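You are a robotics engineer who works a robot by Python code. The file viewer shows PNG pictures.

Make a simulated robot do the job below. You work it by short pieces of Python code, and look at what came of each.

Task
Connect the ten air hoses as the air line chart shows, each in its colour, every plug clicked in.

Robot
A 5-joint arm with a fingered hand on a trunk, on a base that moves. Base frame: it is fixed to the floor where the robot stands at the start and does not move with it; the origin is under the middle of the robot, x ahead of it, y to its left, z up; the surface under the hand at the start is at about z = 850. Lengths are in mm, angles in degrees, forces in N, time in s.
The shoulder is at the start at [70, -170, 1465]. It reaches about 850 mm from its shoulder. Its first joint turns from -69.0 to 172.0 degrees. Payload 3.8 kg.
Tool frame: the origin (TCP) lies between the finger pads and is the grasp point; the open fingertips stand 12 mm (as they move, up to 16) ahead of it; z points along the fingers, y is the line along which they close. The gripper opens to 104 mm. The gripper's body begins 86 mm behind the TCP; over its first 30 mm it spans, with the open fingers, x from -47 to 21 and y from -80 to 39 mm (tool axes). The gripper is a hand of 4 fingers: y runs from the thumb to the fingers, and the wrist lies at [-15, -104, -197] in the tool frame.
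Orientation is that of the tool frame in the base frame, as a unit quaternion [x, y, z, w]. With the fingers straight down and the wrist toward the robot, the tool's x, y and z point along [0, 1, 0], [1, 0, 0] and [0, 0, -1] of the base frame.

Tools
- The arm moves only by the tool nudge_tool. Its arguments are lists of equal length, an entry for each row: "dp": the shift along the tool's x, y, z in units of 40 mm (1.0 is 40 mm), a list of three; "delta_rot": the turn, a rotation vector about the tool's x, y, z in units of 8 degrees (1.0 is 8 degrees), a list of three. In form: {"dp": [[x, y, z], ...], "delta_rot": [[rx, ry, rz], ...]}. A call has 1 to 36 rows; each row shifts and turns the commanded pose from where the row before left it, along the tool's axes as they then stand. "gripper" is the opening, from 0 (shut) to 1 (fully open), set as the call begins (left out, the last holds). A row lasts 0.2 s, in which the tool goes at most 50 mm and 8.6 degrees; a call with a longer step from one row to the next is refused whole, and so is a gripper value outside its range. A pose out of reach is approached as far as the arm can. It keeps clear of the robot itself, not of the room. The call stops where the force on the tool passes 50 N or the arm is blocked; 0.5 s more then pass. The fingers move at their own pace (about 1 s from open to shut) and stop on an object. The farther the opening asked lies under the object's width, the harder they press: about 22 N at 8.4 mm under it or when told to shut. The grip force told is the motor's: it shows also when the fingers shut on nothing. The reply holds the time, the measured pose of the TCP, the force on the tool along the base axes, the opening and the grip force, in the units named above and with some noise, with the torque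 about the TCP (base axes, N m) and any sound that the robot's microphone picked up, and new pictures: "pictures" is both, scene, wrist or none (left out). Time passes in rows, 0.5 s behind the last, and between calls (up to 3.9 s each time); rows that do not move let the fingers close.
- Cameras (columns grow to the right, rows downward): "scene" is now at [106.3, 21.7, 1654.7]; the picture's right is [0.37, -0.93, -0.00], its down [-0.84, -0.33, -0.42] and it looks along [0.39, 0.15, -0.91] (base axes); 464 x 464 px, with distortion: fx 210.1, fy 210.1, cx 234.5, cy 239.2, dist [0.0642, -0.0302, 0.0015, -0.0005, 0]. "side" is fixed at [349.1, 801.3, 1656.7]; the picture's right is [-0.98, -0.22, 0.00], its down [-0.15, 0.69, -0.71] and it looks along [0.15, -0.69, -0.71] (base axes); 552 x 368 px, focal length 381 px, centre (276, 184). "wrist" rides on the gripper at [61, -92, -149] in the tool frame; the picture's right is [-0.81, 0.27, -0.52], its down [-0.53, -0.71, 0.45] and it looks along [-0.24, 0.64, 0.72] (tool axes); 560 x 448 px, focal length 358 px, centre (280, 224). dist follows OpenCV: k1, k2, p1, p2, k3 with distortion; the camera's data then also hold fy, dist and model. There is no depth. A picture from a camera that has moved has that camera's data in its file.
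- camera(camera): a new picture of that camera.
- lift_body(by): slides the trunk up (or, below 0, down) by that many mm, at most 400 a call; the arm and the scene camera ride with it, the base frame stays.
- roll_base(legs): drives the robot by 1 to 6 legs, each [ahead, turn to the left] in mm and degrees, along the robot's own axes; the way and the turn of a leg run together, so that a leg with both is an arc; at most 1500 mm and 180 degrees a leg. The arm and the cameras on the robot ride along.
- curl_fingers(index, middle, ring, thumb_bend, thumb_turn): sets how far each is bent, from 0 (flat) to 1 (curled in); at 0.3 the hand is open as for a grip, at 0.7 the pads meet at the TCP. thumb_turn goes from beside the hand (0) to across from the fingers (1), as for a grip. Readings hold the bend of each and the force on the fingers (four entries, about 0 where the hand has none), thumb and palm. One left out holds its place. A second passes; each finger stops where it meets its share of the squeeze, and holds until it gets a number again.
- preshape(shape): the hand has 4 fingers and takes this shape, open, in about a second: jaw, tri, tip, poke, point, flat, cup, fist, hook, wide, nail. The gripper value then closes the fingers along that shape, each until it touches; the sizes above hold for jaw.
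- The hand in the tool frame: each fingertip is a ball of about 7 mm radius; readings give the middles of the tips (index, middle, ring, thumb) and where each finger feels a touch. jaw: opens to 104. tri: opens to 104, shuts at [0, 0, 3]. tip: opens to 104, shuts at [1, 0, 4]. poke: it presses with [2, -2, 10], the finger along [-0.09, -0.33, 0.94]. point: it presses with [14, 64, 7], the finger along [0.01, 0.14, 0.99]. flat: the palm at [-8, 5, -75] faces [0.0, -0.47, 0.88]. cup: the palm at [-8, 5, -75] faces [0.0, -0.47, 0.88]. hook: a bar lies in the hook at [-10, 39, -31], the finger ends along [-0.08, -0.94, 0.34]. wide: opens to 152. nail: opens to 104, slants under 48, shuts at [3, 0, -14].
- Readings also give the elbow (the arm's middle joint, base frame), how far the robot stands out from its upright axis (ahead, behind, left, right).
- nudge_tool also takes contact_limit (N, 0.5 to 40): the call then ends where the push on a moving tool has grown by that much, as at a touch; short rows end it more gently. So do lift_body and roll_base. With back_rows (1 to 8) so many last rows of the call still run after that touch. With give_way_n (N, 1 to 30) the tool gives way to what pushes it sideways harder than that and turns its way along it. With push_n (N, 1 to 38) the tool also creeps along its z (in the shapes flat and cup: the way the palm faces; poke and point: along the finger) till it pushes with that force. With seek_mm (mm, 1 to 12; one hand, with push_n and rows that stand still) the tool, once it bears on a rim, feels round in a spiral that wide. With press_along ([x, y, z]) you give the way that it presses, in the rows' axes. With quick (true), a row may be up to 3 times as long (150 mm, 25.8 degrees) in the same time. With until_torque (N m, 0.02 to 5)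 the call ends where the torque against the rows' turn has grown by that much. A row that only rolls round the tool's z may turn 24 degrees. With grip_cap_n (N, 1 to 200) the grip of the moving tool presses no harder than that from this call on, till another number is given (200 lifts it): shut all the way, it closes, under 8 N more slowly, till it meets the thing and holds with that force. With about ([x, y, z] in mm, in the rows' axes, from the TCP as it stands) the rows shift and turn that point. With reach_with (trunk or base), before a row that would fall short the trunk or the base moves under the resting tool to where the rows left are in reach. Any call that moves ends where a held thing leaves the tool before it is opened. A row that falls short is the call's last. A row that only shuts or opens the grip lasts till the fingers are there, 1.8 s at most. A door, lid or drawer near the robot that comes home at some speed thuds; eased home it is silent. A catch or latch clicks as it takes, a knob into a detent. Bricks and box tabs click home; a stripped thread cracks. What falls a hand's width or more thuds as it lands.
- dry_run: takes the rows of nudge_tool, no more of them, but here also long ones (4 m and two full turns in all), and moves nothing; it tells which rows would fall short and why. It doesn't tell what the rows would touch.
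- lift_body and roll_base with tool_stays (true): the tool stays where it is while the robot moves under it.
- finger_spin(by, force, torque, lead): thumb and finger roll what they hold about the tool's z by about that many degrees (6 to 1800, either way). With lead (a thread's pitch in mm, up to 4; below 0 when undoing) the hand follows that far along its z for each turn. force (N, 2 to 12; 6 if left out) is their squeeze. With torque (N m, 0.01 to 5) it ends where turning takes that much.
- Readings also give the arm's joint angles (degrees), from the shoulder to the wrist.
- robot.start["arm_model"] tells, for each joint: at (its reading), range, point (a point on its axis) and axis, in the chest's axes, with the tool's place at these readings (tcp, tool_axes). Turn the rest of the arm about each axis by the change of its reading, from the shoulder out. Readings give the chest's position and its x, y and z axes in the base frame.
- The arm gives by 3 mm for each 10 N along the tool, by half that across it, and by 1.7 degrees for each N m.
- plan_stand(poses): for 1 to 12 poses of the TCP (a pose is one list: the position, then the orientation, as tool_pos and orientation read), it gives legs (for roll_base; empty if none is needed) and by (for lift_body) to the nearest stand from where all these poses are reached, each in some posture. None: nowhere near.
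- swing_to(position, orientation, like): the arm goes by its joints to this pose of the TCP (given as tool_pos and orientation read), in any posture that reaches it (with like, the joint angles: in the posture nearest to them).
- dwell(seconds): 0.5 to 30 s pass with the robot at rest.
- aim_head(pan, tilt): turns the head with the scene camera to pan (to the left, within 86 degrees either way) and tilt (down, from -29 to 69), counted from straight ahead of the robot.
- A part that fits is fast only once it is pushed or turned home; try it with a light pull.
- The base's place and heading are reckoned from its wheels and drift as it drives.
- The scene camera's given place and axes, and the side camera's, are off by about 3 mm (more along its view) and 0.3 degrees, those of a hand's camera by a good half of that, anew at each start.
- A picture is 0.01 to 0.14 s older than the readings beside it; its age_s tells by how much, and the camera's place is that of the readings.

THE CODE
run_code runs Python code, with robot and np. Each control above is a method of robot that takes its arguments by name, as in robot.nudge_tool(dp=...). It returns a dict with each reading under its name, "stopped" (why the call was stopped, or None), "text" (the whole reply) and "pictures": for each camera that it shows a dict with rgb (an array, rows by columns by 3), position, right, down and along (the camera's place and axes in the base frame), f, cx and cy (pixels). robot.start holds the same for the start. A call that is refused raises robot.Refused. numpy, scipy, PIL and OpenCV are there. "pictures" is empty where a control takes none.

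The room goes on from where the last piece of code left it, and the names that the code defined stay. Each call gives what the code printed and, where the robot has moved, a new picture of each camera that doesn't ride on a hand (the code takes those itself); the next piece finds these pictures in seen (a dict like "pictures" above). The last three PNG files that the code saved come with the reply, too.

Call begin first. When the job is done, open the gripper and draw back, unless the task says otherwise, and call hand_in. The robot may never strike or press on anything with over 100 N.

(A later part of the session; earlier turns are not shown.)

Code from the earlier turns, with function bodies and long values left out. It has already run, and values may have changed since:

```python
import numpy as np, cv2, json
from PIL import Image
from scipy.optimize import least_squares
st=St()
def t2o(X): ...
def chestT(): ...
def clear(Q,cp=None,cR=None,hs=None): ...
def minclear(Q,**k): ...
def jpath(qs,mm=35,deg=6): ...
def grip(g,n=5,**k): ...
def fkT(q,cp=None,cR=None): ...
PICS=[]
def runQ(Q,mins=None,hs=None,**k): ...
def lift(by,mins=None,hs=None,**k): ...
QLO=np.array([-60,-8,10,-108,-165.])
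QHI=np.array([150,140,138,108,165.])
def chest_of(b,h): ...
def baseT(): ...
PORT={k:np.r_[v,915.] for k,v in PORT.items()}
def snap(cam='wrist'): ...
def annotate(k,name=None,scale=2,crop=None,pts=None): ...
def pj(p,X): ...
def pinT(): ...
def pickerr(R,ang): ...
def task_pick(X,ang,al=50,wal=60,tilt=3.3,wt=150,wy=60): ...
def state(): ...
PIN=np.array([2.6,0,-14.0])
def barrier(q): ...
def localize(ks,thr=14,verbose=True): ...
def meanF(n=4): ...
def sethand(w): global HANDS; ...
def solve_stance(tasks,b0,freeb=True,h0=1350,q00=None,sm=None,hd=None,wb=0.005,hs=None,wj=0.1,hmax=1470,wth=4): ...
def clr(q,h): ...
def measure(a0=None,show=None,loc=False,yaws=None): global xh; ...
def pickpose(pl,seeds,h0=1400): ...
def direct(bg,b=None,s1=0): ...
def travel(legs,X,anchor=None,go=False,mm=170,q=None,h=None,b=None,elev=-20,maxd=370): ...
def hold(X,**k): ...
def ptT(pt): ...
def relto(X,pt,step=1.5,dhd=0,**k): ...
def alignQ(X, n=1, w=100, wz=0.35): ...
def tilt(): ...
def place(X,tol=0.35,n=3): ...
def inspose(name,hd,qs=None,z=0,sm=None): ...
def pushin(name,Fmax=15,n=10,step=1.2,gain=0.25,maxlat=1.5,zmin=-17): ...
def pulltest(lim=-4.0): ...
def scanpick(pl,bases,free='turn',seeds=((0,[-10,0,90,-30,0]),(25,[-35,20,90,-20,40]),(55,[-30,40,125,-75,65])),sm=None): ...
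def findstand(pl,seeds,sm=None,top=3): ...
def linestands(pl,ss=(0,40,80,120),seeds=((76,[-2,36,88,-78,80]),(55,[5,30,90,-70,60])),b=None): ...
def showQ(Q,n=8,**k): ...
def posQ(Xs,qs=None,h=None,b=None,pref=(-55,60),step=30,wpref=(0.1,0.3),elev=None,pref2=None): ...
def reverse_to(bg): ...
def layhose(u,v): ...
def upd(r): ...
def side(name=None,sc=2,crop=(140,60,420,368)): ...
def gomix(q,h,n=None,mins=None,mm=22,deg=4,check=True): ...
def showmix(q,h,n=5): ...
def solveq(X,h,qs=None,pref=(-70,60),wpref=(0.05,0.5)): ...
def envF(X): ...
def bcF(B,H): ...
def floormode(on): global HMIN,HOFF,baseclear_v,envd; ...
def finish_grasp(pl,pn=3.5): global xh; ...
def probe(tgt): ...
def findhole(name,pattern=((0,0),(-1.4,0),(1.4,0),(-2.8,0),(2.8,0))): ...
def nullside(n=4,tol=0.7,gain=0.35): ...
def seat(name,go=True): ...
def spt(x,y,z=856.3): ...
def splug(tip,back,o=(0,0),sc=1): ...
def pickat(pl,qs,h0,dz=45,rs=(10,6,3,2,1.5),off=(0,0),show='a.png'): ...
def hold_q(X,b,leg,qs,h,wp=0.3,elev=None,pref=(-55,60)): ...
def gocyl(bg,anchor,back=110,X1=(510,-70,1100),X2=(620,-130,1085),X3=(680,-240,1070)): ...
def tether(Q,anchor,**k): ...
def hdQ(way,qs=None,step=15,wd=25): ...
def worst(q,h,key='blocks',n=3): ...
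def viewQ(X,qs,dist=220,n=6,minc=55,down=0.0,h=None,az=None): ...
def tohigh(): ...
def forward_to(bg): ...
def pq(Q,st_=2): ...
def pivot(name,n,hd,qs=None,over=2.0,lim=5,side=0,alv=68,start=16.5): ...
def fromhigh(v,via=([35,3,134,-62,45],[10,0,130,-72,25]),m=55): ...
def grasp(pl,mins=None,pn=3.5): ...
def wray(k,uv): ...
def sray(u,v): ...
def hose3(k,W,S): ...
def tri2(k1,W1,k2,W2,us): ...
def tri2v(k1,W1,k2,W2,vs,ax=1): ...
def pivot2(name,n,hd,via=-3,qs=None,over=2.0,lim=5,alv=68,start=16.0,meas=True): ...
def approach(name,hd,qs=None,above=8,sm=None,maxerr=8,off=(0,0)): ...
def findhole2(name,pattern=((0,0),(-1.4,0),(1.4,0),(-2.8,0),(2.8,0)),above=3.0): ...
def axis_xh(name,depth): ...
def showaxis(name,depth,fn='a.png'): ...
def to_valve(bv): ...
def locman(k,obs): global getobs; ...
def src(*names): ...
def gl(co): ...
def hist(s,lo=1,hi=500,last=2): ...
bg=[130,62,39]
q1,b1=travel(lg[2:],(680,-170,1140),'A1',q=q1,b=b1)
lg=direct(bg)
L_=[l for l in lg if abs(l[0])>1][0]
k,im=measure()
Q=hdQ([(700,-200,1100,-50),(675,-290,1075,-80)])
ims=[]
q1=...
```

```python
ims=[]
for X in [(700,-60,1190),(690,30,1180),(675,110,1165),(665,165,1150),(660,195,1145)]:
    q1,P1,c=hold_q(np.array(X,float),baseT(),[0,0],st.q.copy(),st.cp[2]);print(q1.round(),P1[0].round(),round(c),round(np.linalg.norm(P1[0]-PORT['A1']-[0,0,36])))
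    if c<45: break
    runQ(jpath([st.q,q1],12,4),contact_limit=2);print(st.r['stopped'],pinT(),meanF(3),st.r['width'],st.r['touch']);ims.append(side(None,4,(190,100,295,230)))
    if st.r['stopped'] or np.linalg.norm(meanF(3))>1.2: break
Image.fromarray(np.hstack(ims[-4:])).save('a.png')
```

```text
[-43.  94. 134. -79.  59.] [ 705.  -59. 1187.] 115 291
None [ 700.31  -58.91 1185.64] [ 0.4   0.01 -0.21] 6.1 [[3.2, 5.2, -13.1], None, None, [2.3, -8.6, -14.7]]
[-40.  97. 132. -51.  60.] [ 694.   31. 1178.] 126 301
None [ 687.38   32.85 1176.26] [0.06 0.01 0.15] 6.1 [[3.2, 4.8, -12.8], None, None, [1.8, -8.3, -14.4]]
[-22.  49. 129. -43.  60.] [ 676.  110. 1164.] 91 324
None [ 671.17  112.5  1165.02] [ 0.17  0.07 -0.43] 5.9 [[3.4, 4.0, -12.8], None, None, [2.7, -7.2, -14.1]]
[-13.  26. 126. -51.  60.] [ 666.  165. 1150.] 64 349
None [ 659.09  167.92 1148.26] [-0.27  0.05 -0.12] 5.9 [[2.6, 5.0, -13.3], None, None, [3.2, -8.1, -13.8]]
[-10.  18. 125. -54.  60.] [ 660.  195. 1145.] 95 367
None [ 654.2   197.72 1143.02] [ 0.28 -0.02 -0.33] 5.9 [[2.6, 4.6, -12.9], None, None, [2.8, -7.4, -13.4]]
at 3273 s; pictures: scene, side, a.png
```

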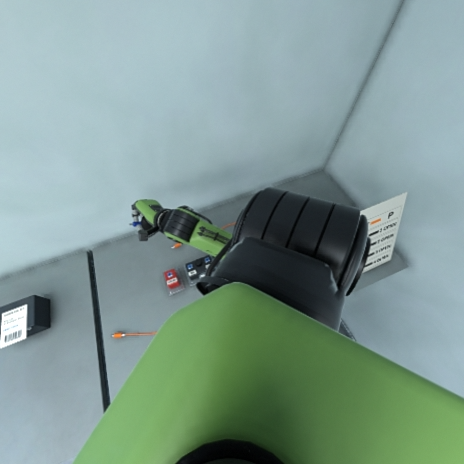

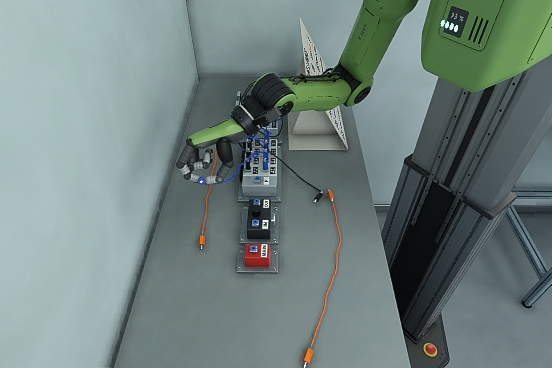

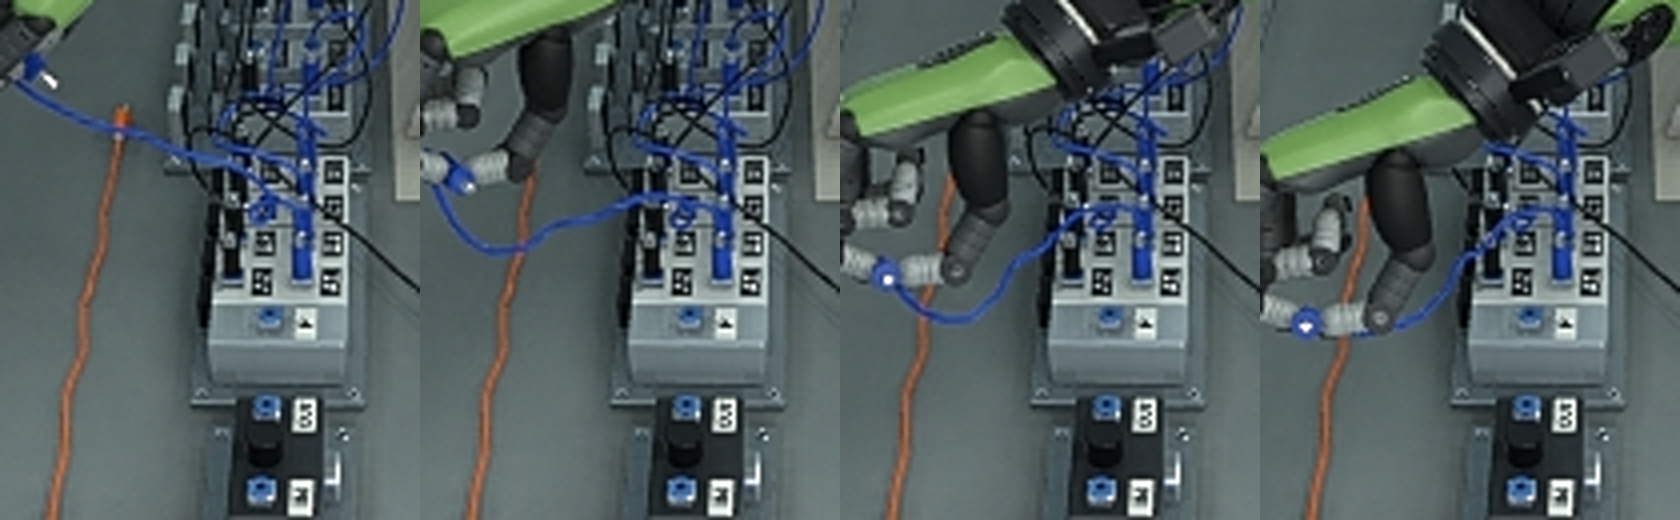

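```python
ims=[];dv=(pinT()-PORT['A1']-[0,0,45]);dv/=np.linalg.norm(dv);F0=meanF(5)
for i in range(4):
    Q=posQ([pinT()+dv*10],pref=tuple(st.q[3:]),step=4);runQ(Q,contact_limit=1.8);F=meanF(5)
    print(st.r['stopped'],pinT(),round(np.linalg.norm(pinT()-PORT['A1']-[0,0,36])),F,st.r['width'],st.r['touch']);ims.append(side(None,8,(230,130,280,190)))
    if st.r['stopped'] or -F@dv>1.4: break
Image.fromarray(np.hstack(ims[-4:])).save('a.png')
```

```text
None [ 657.78  204.54 1147.07] 375 [ 0.06 -0.02 -0.37] 5.9 [[2.6, 5.5, -13.1], None, None, [2.7, -8.0, -14.2]]
None [ 660.22  212.62 1153.7 ] 385 [ 0.05 -0.12 -0.34] 5.9 [[2.6, 4.7, -13.2], None, None, [2.7, -7.7, -13.7]]
None [ 663.47  220.64 1158.43] 395 [ 0.05 -0.57 -0.38] 5.9 [[2.6, 5.6, -13.8], None, None, [3.3, -7.6, -14.1]]
None [ 666.59  229.08 1163.6 ] 406 [-0.15 -0.63 -0.52] 5.9 [[3.0, 5.8, -12.8], None, None, [2.5, -8.3, -14.1]]
at 3284 s; pictures: scene, side, a.png
```

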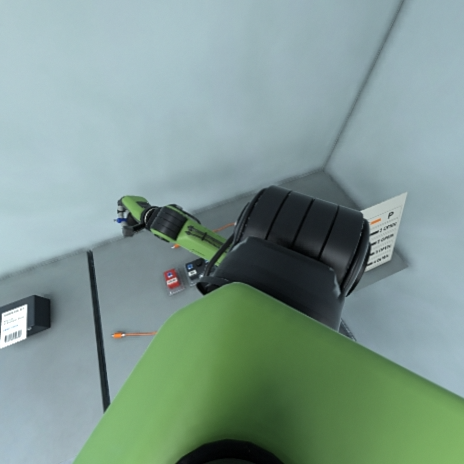

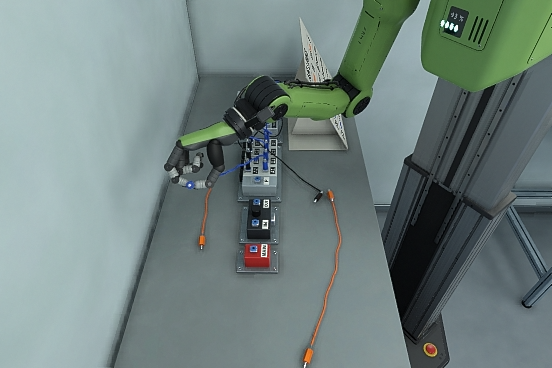

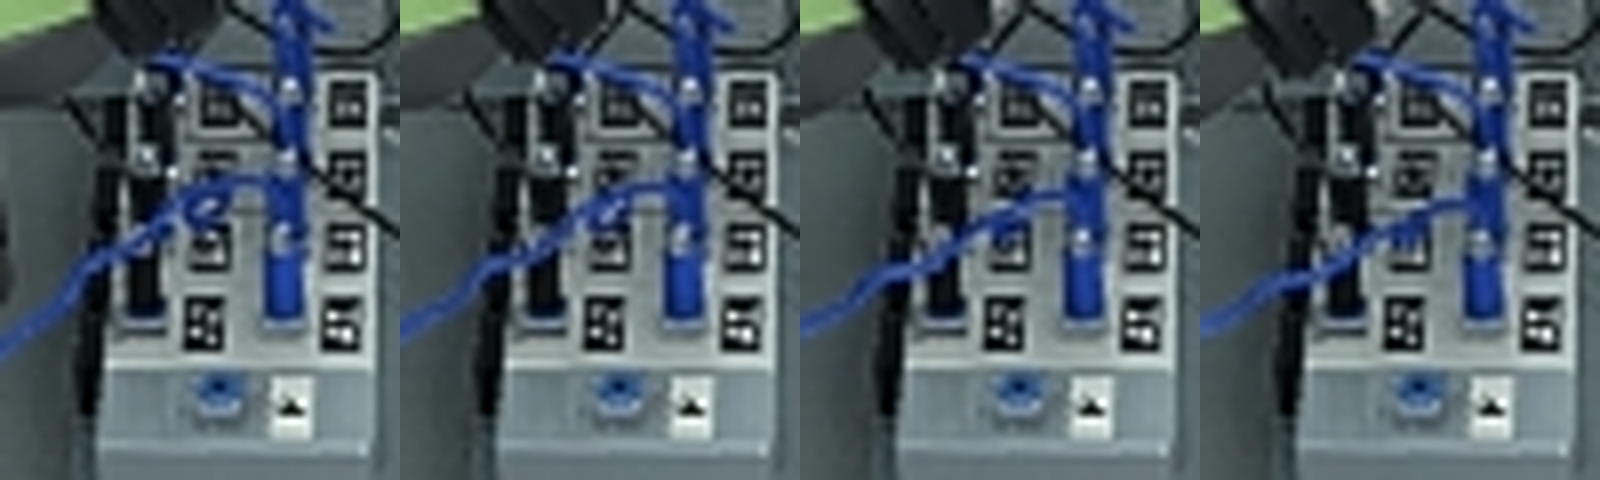

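```python
ims=[]
for i in range(5):
    Q=posQ([pinT()+dv*6],pref=tuple(st.q[3:]),step=2.5);runQ(Q,contact_limit=2);F=meanF(5)
    print(st.r['stopped'],pinT(),round(np.linalg.norm(pinT()-PORT['A1']-[0,0,36])),F,st.r['width'],st.r['touch']);ims.append(side(None,8,(230,130,280,190)))
    if st.r['stopped'] or -F@dv>2.2: break
Image.fromarray(np.hstack(ims[-4:])).save('a.png')
```

```text
None [ 668.29  232.81 1167.25] 411 [-0.54 -0.75 -0.36] 6.0 [[3.0, 5.0, -12.7], None, None, [3.7, -8.4, -13.8]]
None [ 669.32  237.32 1168.79] 416 [-0.31 -0.66 -0.6 ] 6.4 [[2.3, 5.4, -11.0], None, None, [2.2, -7.7, -13.8]]
None [ 671.86  241.65 1171.72] 421 [ 0.09 -0.88 -0.69] 6.4 [[2.2, 4.4, -12.2], None, None, [1.8, -8.2, -14.5]]
None [ 673.75  247.13 1174.48] 428 [-0.44 -1.28 -1.14] 6.6 [[2.1, 5.4, -10.7], None, None, [2.1, -8.6, -13.7]]
None [ 675.99  251.82 1177.85] 434 [-0.5  -1.61 -1.33] 6.6 [[1.1, 5.2, -11.4], None, None, [1.9, -8.1, -14.0]]
at 3299 s; pictures: scene, side, a.png
```

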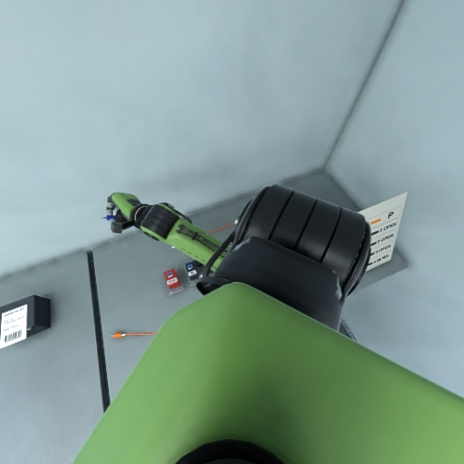

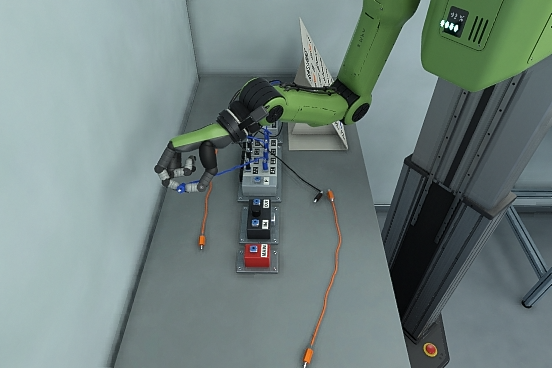

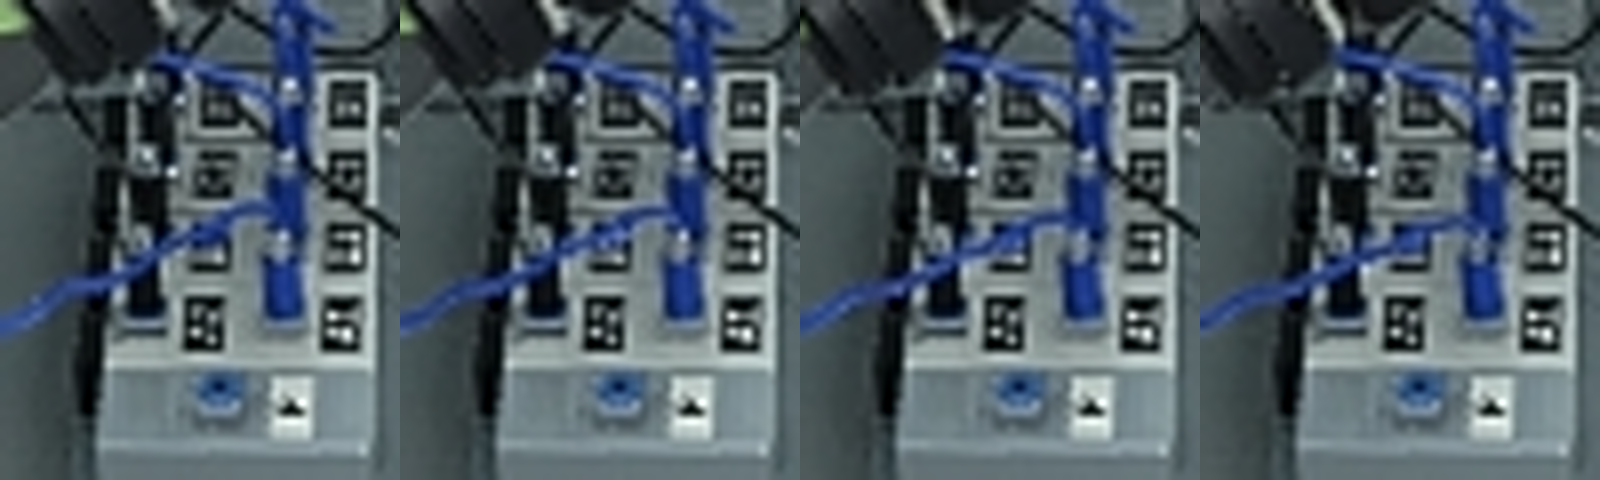

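```python
grip(0,3,grip_cap_n=13);ims=[]
for i in range(6):
    Q=posQ([pinT()+dv*4.5],pref=tuple(st.q[3:]),step=2.5);runQ(Q,contact_limit=2);F=meanF(5)
    print(st.r['stopped'],pinT(),round(np.linalg.norm(pinT()-PORT['A1']-[0,0,36])),F,round(-F@dv,1),st.r['width'],st.r['touch']);ims.append(side(None,8,(230,130,280,190)))
    if st.r['stopped'] or -F@dv>4.2 or -F@dv<1.0: break
Image.fromarray(np.hstack(ims[-4:])).save('a.png')
```

```text
None [ 676.18  255.44 1179.59] 438 [-0.73 -2.45 -1.4 ] 2.9 6.5 [[9.9, 2.7, -10.8], None, None, [4.6, -8.7, -12.7]]
t 3309.3 stop stopped in row 2: the force on the tool changed by as much as was asked; the commanded pose now lies on the row's line, as far along as the tool got | T [ 681.76  264.   1171.2 ] q [ -0.1  10.2 120.2 -53.3  60.2] h 1487.5 F [-0.6, -2.5, -1.6] w 6.5 ff 13.1 
   >> ["stopped in row 2: the force on the tool changed by as much as was asked; the commanded pose now lies on the row's line, as far along as the tool got"]
None [ 677.09  257.21 1181.56] 441 [-0.73 -2.14 -1.53] 2.7 6.5 [[9.4, 3.1, -10.5], None, None, [5.1, -8.7, -12.2]]
None [ 679.2   261.06 1184.79] 446 [-1.09 -2.57 -1.82] 3.3 6.5 [[9.9, 2.3, -11.6], None, None, [5.0, -8.9, -12.0]]
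!!! HEARD thud, thud 3314.6
Traceback (most recent call last):
  File "code433", line 4, in <module>
    print(st.r['stopped'],pinT(),round(np.linalg.norm(pinT()-PORT['A1']-[0,0,36])),F,round(-F@dv,1),st.r['width'],st.r['touch']);ims.append(side(None,8,(230,130,280,190)))
                                                                                                                  ~~~~^^^^^^^^^
KeyError: 'touch'
at 3315 s; pictures: scene, side
```

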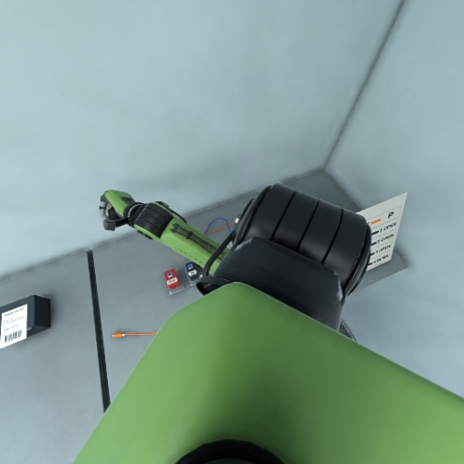

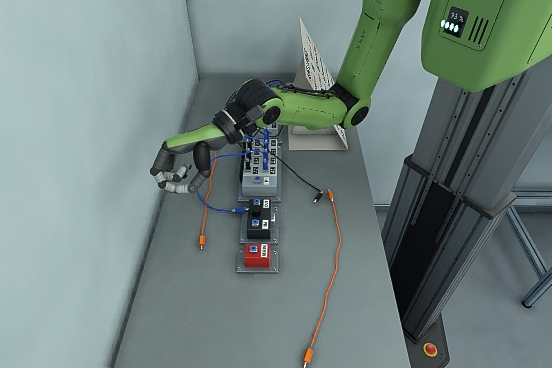

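```python
grip(0.215,5);sethand(22);state()
v=viewQ([640,20,870],st.q,dist=280,minc=90);P_=jpath([st.q,v],25,5);print(minclear(P_));runQ(P_);meanF(3)
k=snap();localize([k]);annotate(k,'a.png',2);side('b.png',6,(180,120,320,270));print(baseT())
```

```text
pin [ 680.61  265.07 1186.34] F [-0.6, -0.1, -0.3] [0.04, 0.01, -0.2] w 21.6 ff 0.1 [0.1, 0.0, 0.0, 0.0, 0.0, 0.1] tips [[1.8, 17.8, -13.8], [3.5, -18.9, -15.4]] touch None h 1487.3
view [-34.  47. 125. -63.  31.] cam [ 480.    2. 1141.] pin [ 614.  -35. 1037.] 65.9 [178, 88, 190, 398, 91]
{'table': 178, 'chart': 66, 'back': 123, 'right': 398, 'blocks': 91}
localize n 2 shift [ 0.91 -1.79 -0.26  1.25] rms 0.04 dz 0.24
[131.25  61.27  38.22]
at 3323 s; pictures: scene, side, a.png, b.png
```

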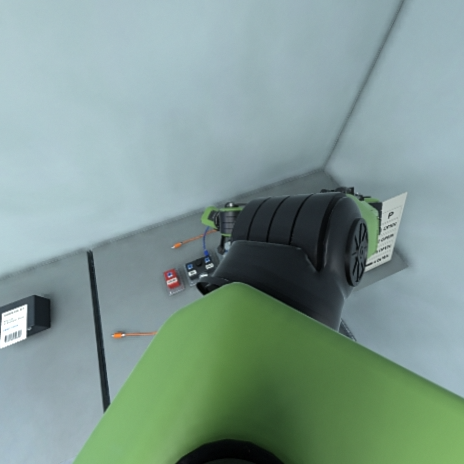

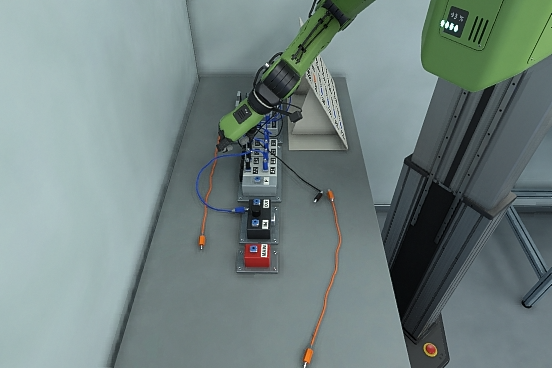

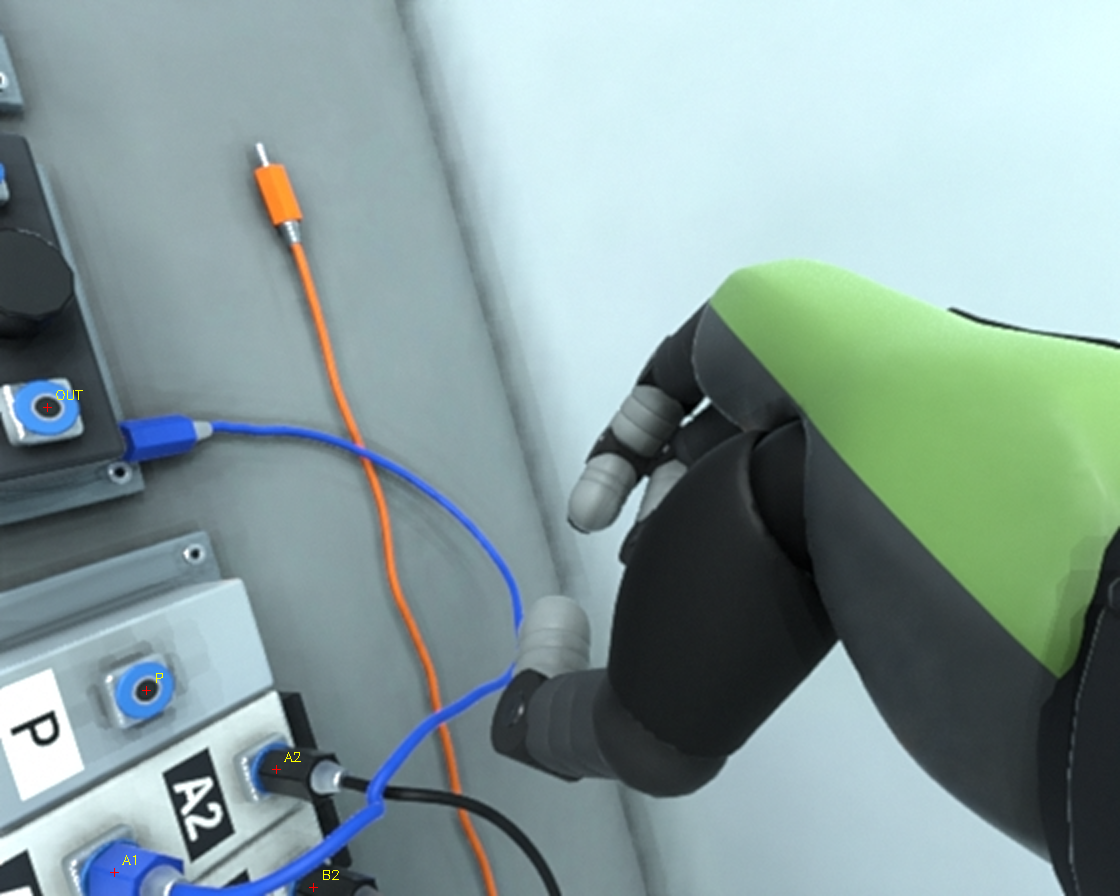

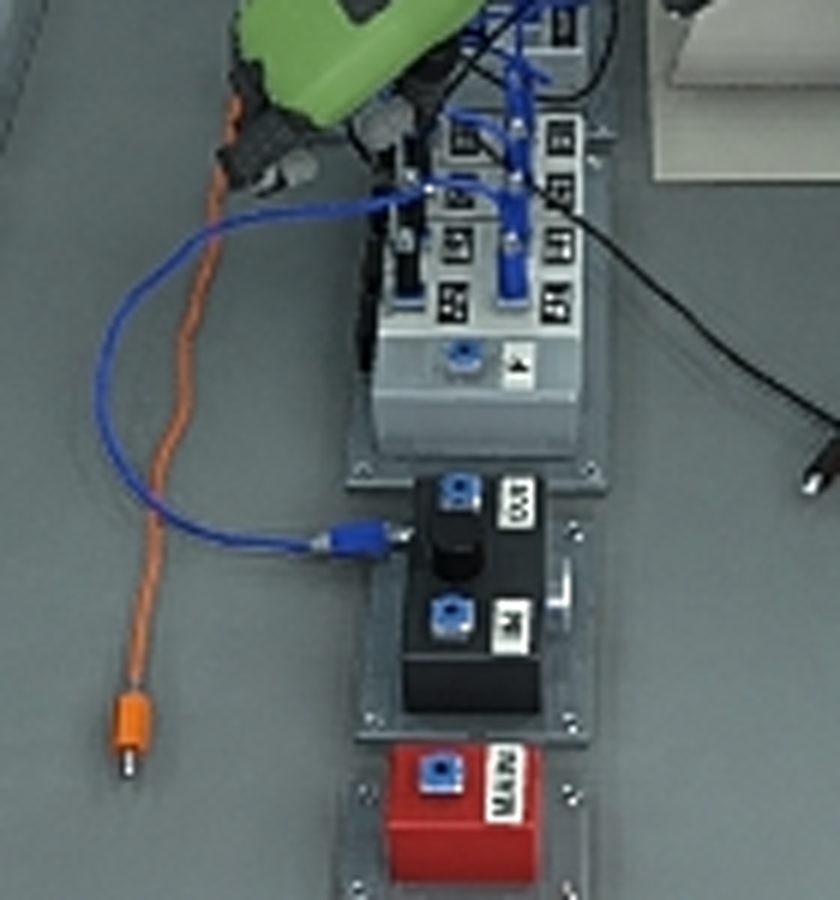

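```python
k1=k
for p_ in ([750,60,90.],[750,-20,90.],[750,-80,95.],[740,120,90.]):
    o=pickpose(np.array(p_),[[10,25,85,-65,45],[0,30,100,-80,50]],1350);print(p_,o['q'].round(),round(o['h']),round(o['err'],1),o['cl'])
Q=posQ([(680,40,1030)],pref=(-65,35));print(minclear(Q));runQ(jpath(list(Q),25,5));meanF(3);k2=snap();localize([k2]);annotate(k2,'a.png',2)
```

```text
[750, 60, 90.0] [  1.  25.  86. -59.  44.] 1386 0.0 {'table': -2, 'chart': 65, 'back': 46, 'right': 567, 'blocks': 50}
[750, -20, 90.0] [ -3.  29.  75. -47.  48.] 1440 4.0 {'table': -2, 'chart': 39, 'back': 47, 'right': 535, 'blocks': 49}
[750, -80, 95.0] [ -3.  32.  72. -49.  46.] 1440 15.5 {'table': -6, 'chart': 24, 'back': 41, 'right': 520, 'blocks': 53}
[740, 120, 90.0] [ 10.  23. 108. -90.  40.] 1237 0.0 {'table': -2, 'chart': 112, 'back': 56, 'right': 602, 'blocks': 13}
{'table': 170, 'chart': 55, 'back': 124, 'right': 395, 'blocks': 91}
localize: too few 0
at 3326 s; pictures: scene, side, a.png
```

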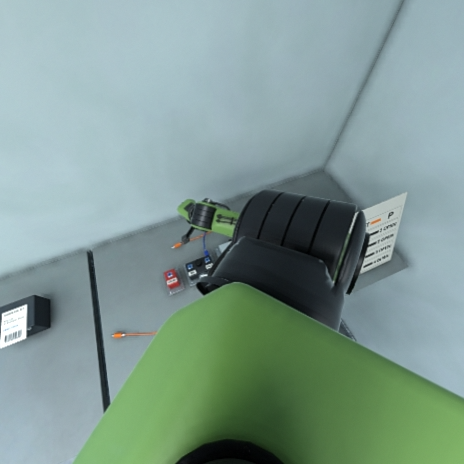

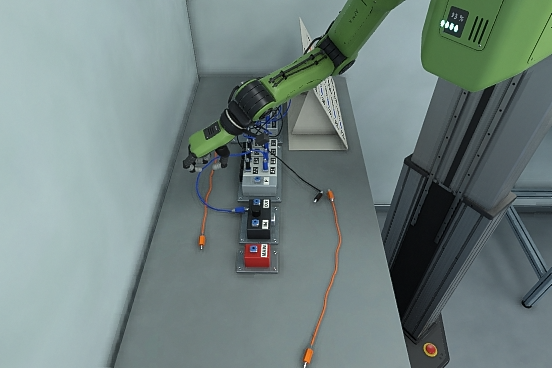

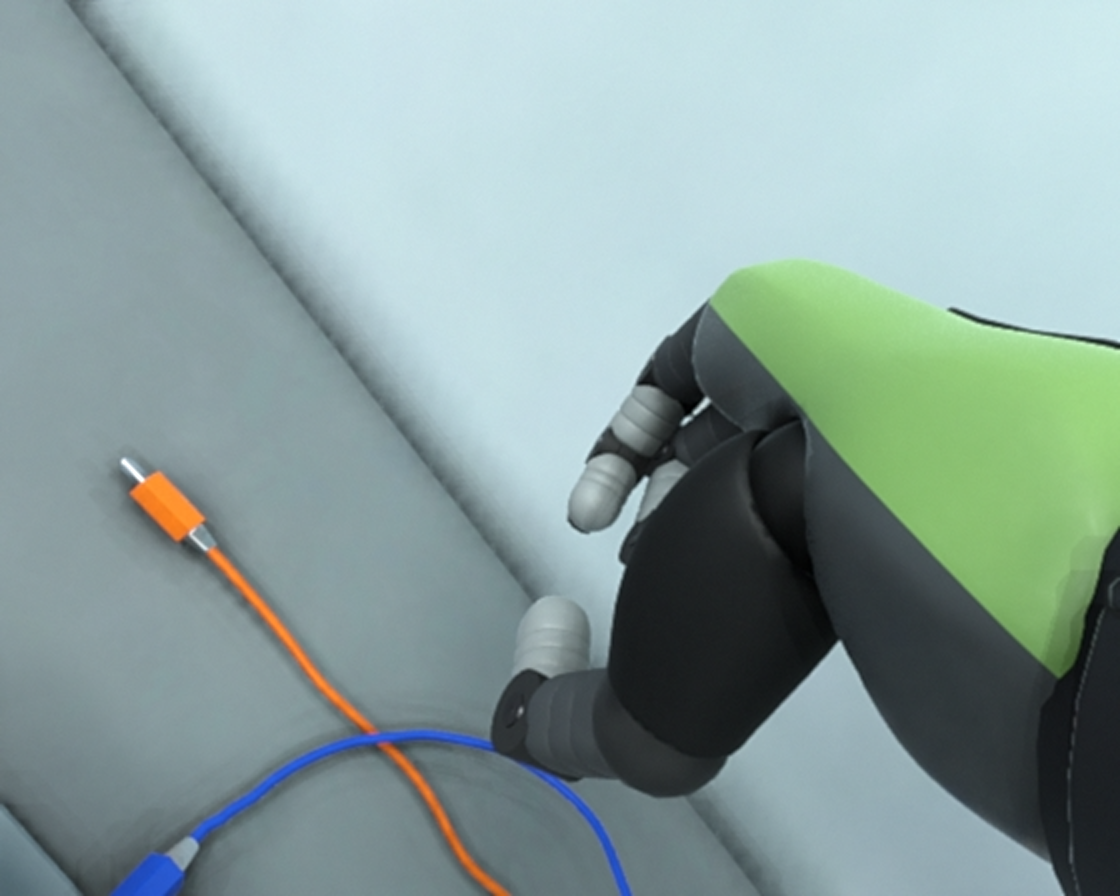

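```python
W1=np.array([(212,428),(260,430),(305,433),(340,443),(375,458),(415,481),(450,507),(480,538),(505,572),(516,600),(519,625),(512,675),(480,693),(440,716),(405,748),(378,790)])/2
W2=np.array([(197,836),(240,803),(280,775),(320,752),(370,738),(420,735),(460,739),(490,745),(545,776),(578,803),(602,835),(617,865),(628,895)])/2
tri2v(k1,W1,k2,W2,[650,670,690,700,710,720],ax=0);print()
tri2v(k1,W1,k2,W2,[10,0,-10,-20,-30,-40,-50],ax=1)
WS=np.array([(312,545),(260,543),(220,537),(180,522),(150,500),(120,465),(103,420),(101,375),(112,330),(135,293),(170,262),(215,232),(260,217),(320,210),(380,205)])/6+[180,120]
def sray(uv):
    a=spt(uv[0],uv[1],856.3);b=spt(uv[0],uv[1],950);return a,(b-a)/(950-856.3)
def dense(W,n=30): W=np.array(W,float);return np.vstack([W[i]+(W[i+1]-W[i])*t for i in range(len(W)-1) for t in np.linspace(0,1,n)])
RS=[sray(uv) for uv in dense(WS)]
HP=[]
for uv in W1:
    o_,d_=wray(k1,uv);zs=np.arange(850,1000,1.);A_=o_+d_*((zs-o_[2])/d_[2])[:,None]
    B_=np.array([a+b*(zs-856.3)[:,None] for a,b in RS]);D_=np.linalg.norm(B_-A_,axis=-1);i,j=np.unravel_index(D_.argmin(),D_.shape);print(A_[j].round(),D_[i,j].round(1));HP.append(A_[j])
```

```text
[650.  26. 855.] 0.1
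[670.  22. 853.] 0.1
[690.  15. 851.] 0.1
[700.   9. 854.] 0.3
[710.   3. 854.] 0.1
[720. -89. 915.] 0.0

[700.  10. 852.] 1.5
[729.   0. 836.] 11.2
[718. -10. 865.] 3.4
[732. -20. 861.] 1.1
[737. -30. 868.] 0.5
[741. -40. 873.] 0.5
[739. -50. 884.] 0.6
[636.  28. 860.] 0.5
[659.  24. 855.] 0.5
[681.  19. 854.] 0.4
[699.  10. 853.] 0.4
[715.  -1. 855.] 0.4
[731. -18. 861.] 0.4
[741. -36. 870.] 0.2
[745. -55. 881.] 0.4
[740. -73. 896.] 0.3
[644. -56. 988.] 0.1
[655. -68. 976.] 0.2
[671. -94. 950.] 0.1
[642. -86. 963.] 0.3
[617. -81. 971.] 0.1
[604. -84. 968.] 3.5
[601. -96. 954.] 10.1
at 3326 s; pictures: none, as the robot has not moved
```

```python
def tcord(X,ang,al=90,w=1.0): return task_pick(np.array(X,float),ang,al=al,tilt=0,wy=20*w,wt=40*w,wal=15*w)
for X,al in [((743,-45,873),90),((743,-45,873),110),((745,-10,1010),90),((755,-80,890),90),((755,-60,880),90)]:
    res=solve_stance([tcord(X,97,al)],baseT(),False,1400,[[-3,29,80,-50,48]],hmax=1470,sm={'blocks':15,'table':0,'chart':40});o=res[1][0];cp_,cR_=chest_of(baseT(),o['h']);p_,R_=fkT(o['q'],cp_,cR_)
    print(X,o['q'].round(),round(o['h']),(p_+R_@PIN).round(),pickerr(R_,97),o['cl'])
```

```text
(743, -45, 873) [ -5.  30.  73. -41.  41.] 1470 [743. -45. 873.] {'al': np.float64(97.2), 'tilt': np.float64(-1.2), 'yaw': np.float64(-2.4)} {'table': 15, 'chart': 41, 'back': 55, 'right': 523, 'blocks': 42}
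(743, -45, 873) [ -4.  30.  74. -45.  34.] 1464 [743. -45. 873.] {'al': np.float64(102.5), 'tilt': np.float64(1.1), 'yaw': np.float64(2.1)} {'table': 14, 'chart': 40, 'back': 55, 'right': 526, 'blocks': 43}
(745, -10, 1010) [ -2.  34. 100. -78.  39.] 1470 [ 745.  -10. 1010.] {'al': np.float64(105.6), 'tilt': np.float64(1.5), 'yaw': np.float64(-5.6)} {'table': 151, 'chart': 39, 'back': 51, 'right': 519, 'blocks': 130}
(755, -80, 890) [ -3.  33.  73. -51.  39.] 1470 [755. -80. 890.] {'al': np.float64(104.9), 'tilt': np.float64(2.7), 'yaw': np.float64(-5.7)} {'table': 30, 'chart': 39, 'back': 40, 'right': 520, 'blocks': 61}
(755, -60, 880) [ -4.  31.  72. -43.  40.] 1470 [755. -60. 880.] {'al': np.float64(100.1), 'tilt': np.float64(-0.5), 'yaw': np.float64(-3.2)} {'table': 22, 'chart': 40, 'back': 42, 'right': 522, 'blocks': 55}
at 3326 s; pictures: none, as the robot has not moved
```

```python
def cordQ(Xs,ang=97,al=105,step=12,w=1.0):
    cp,cR=chestT();Q=[st.q.copy()];p0=pinT()
    for X in Xs:
        X=np.array(X,float);n=int(np.linalg.norm(X-p0)/step)+1
        for s in np.linspace(0,1,n+1)[1:]:
            t=tcord(p0+(X-p0)*s,ang,al,w);qp=Q[-1]
            def f(q): return np.r_[t(*fkT(q,cp,cR)),0.1*barrier(q),0.08*(q-qp),[1.0*max(0,40-v[0]) for k,v in clear(q,cp,cR).items() if k in('chart','back')]]
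            Q.append(least_squares(f,np.clip(qp,QLO+.01,QHI-.01),bounds=(QLO,QHI),max_nfev=30).x)
        p0=X
    return np.array(Q)
grip(0.28,4);sethand(29)
res=solve_stance([tcord((743,-45,895),97,105)],baseT(),False,1400,[[-3,29,80,-50,48]],hmax=1465,sm={'blocks':15,'table':0,'chart':42});o=res[1][0];print(o)
showmix(o['q'],1487)
```

```text
{'q': array([ -2.93,  30.48,  78.37, -55.62,  34.55]), 'h': np.float64(1464.9999999999832), 'err': np.float64(2.9835736251326983), 'hd': np.float64(-15.418287345458959), 'cl': {'table': 35, 'chart': 41, 'back': 51, 'right': 529, 'blocks': 52}}
[-15.  33. 113. -62.  34.] 1488 [ 680.   40. 1029.] 9 [169, 55, 122, 482, 114]
[-13.  32. 106. -61.  35.] 1487 [ 697.   25. 1005.] 5 [145, 51, 103, 492, 109]
[-10.  32.  99. -59.  35.] 1487 [712.   9. 982.] 0 [123, 49, 87, 501, 89]
[ -8.  31.  92. -58.  35.] 1487 [723.  -8. 959.] -5 [101, 49, 74, 510, 73]
[ -5.  31.  85. -57.  35.] 1487 [732. -25. 937.] -10 [78, 51, 64, 520, 63]
[ -3.  30.  78. -56.  35.] 1487 [737. -42. 917.] -15 [57, 55, 57, 530, 58]
at 3327 s; pictures: scene, side
```

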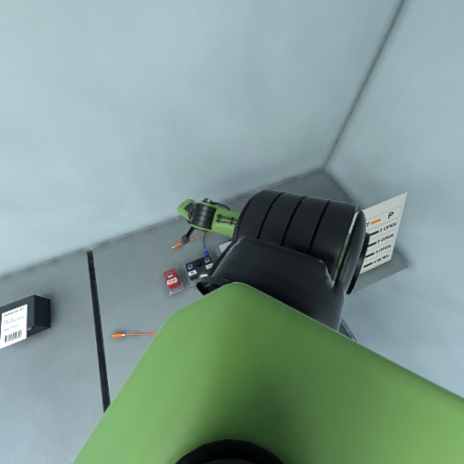

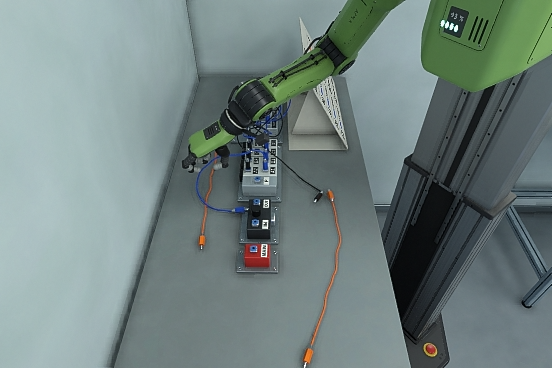

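```python
runQ(jpath([st.q,o['q']],20,4),mins={'chart':35});meanF(3);k3=snap();state()
def overlay(k,Xs,sc=2,crop=(0,0,560,448)):
    p=PICS[k];im=np.ascontiguousarray(cv2.resize(p['rgb'][crop[1]:crop[3],crop[0]:crop[2]],None,fx=sc,fy=sc,interpolation=cv2.INTER_CUBIC))
    for uv in pj(p,t2o(np.array(Xs,float))): cv2.circle(im,(int((uv[0]-crop[0])*sc),int((uv[1]-crop[1])*sc)),4,(255,0,0),1)
    return im
HP=np.array(HP)[:9];Image.fromarray(overlay(k3,HP)).save('a.png');side('b.png',6,(180,120,320,270));
```

```text
pin [736.03 -41.89 918.78] F [0.2, -0.3, 0.5] [-0.44, 0.04, 0.42] w 27.8 ff 0.0 [0.0, 0.1, 0.0, 0.1, 0.1, 0.1] tips [[2.0, 21.4, -14.1], [3.1, -21.9, -15.7]] touch None h 1487.3
at 3330 s; pictures: scene, side, a.png, b.png
```

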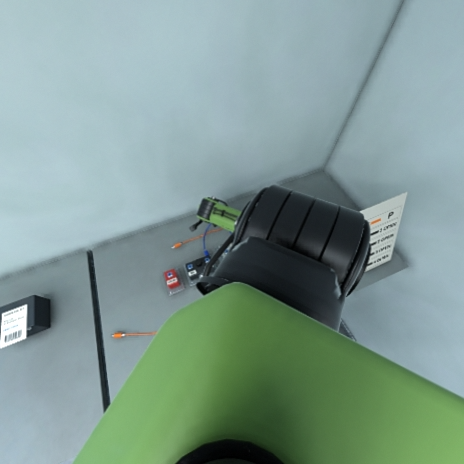

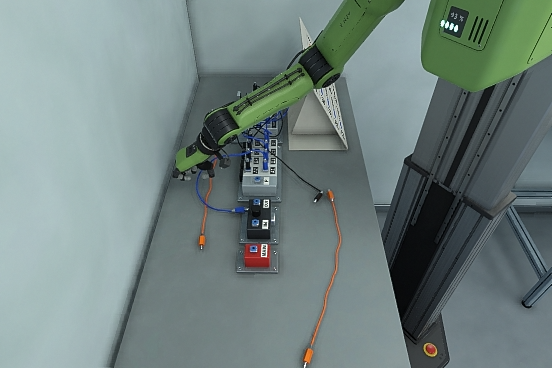

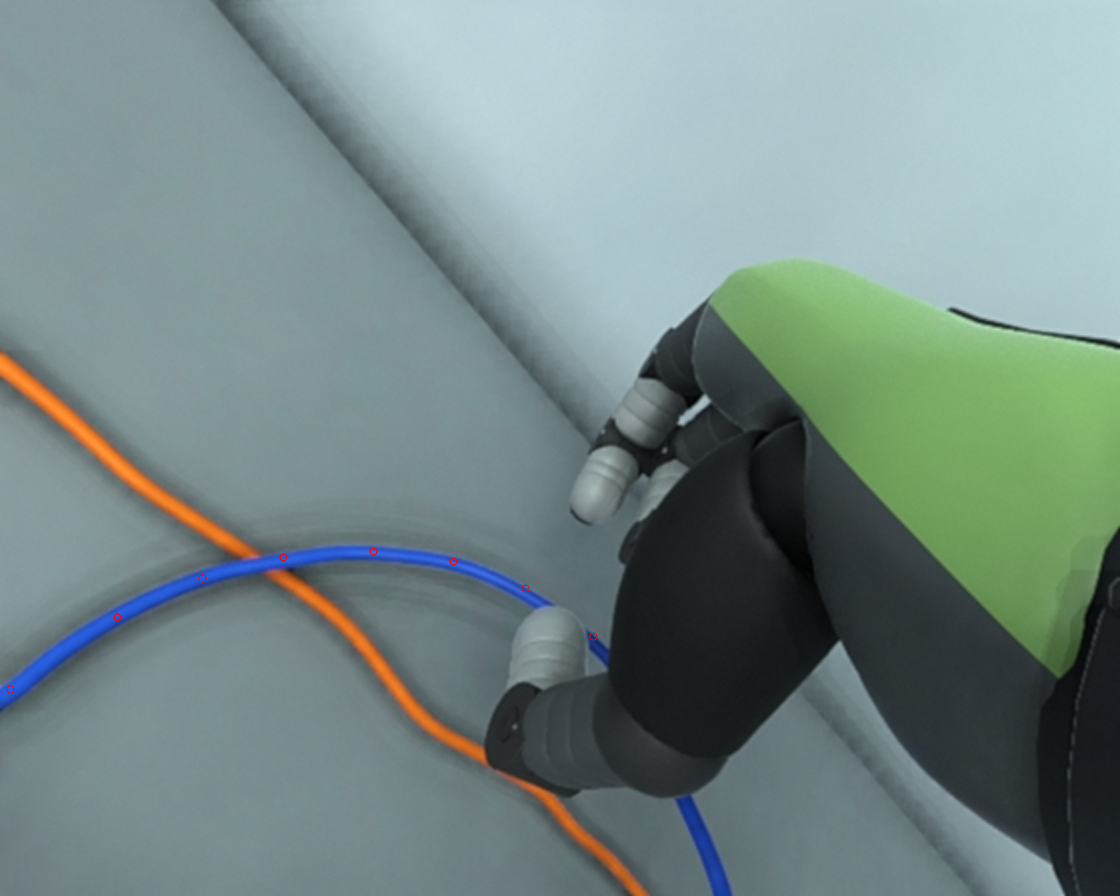

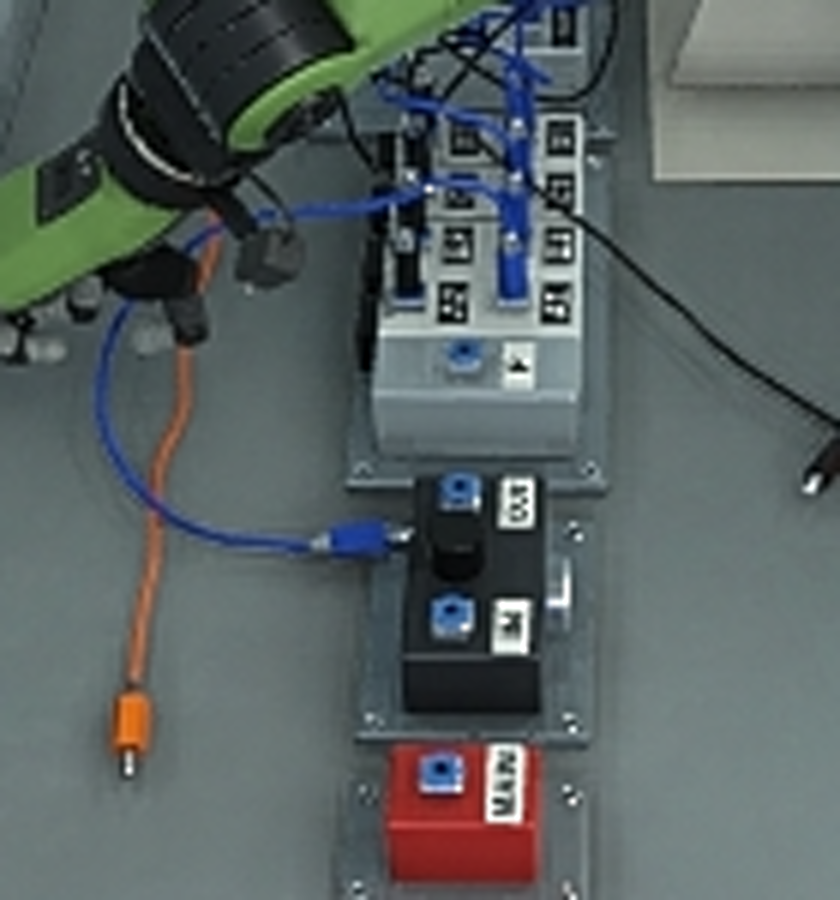

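```python
Q=cordQ([(742,-41,895)],step=8);print(minclear(Q));runQ(Q,mins={'chart':35,'table':5})
lift(872-pinT()[2],mins={'chart':30,'table':3},contact_limit=3);meanF(3);state();k4=snap()
Image.fromarray(overlay(k4,list(HP)+[pinT()],4,(170,180,370,380))).save('a.png');print(clr(st.q,st.cp[2]))
```

```text
{'table': 36, 'chart': 51, 'back': 54, 'right': 519, 'blocks': 48}
  pin [744.75 -41.47 872.99] F [0.1, 1.2, -0.2] [0.13, 0.36, -0.31] w 27.8 ff 0.1 [0.0, 0.1, 0.0, 0.1, 0.0, 0.1] tips [[2.0, 21.4, -14.1], [3.1, -21.9, -15.7]] touch None h 1466.9
{'table': 14, 'chart': 45, 'back': 51, 'right': 531, 'blocks': 43}
at 3334 s; pictures: scene, side, a.png
```

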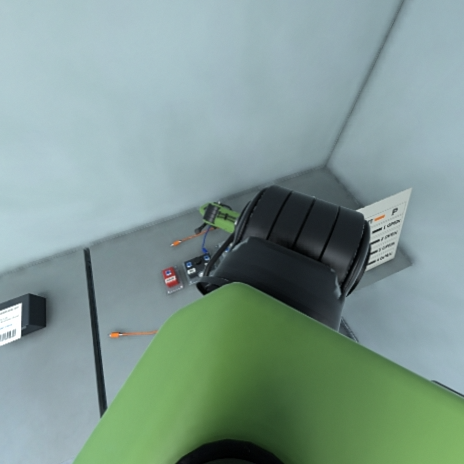

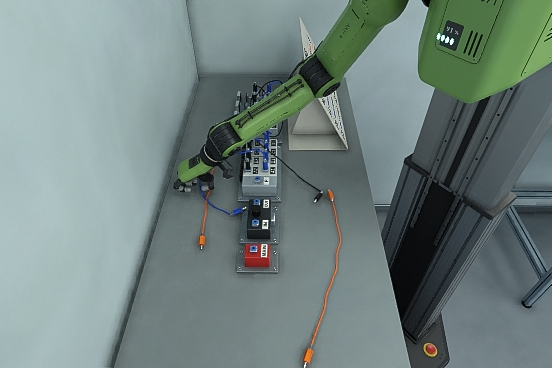

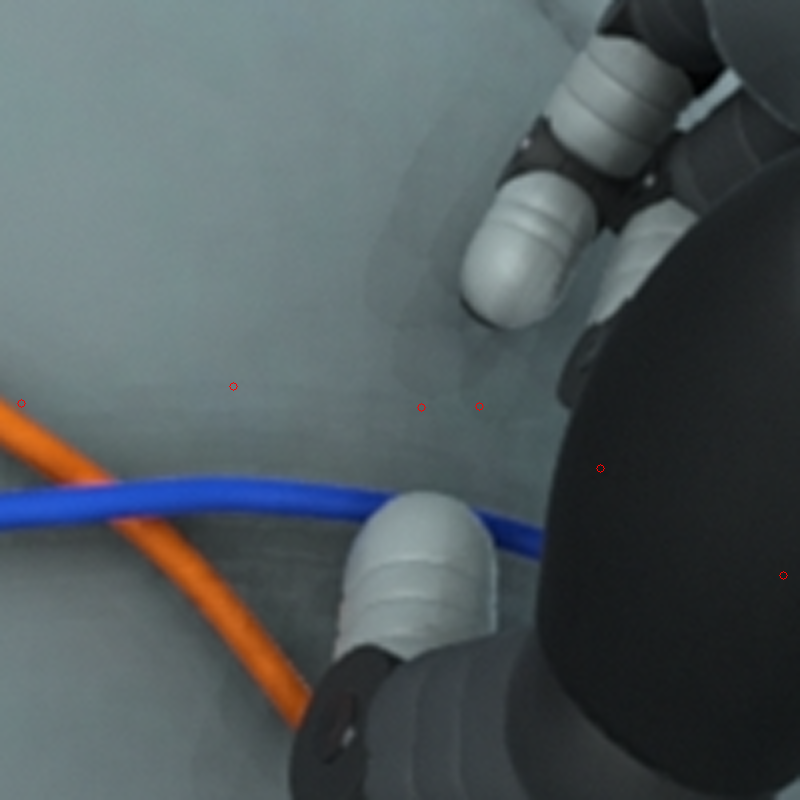

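```python
for uv in [(170,307),(230,304),(265,307),(302,315)]:
    o_,d_=wray(k4,uv);print([(o_+d_*(z-o_[2])/d_[2]).round() for z in (852.5,860)])
lift(1487-st.cp[2],mins={'table':3});Q=cordQ([(735,-20,925),(700,20,985)],step=12);print(minclear(Q));runQ(Q,mins={'chart':35,'table':5});meanF(3)
k2=snap();annotate(k2,'a.png',2);side('b.png',6,(180,120,320,270));
```

```text
[array([706.,  -7., 852.]), array([703.,  -5., 860.])]
[array([726., -29., 852.]), array([722., -26., 860.])]
[array([738., -47., 852.]), array([733., -43., 860.])]
[array([751., -70., 852.]), array([746., -64., 860.])]
{'table': 35, 'chart': 49, 'back': 52, 'right': 514, 'blocks': 48}
at 3339 s; pictures: scene, side, a.png, b.png
```

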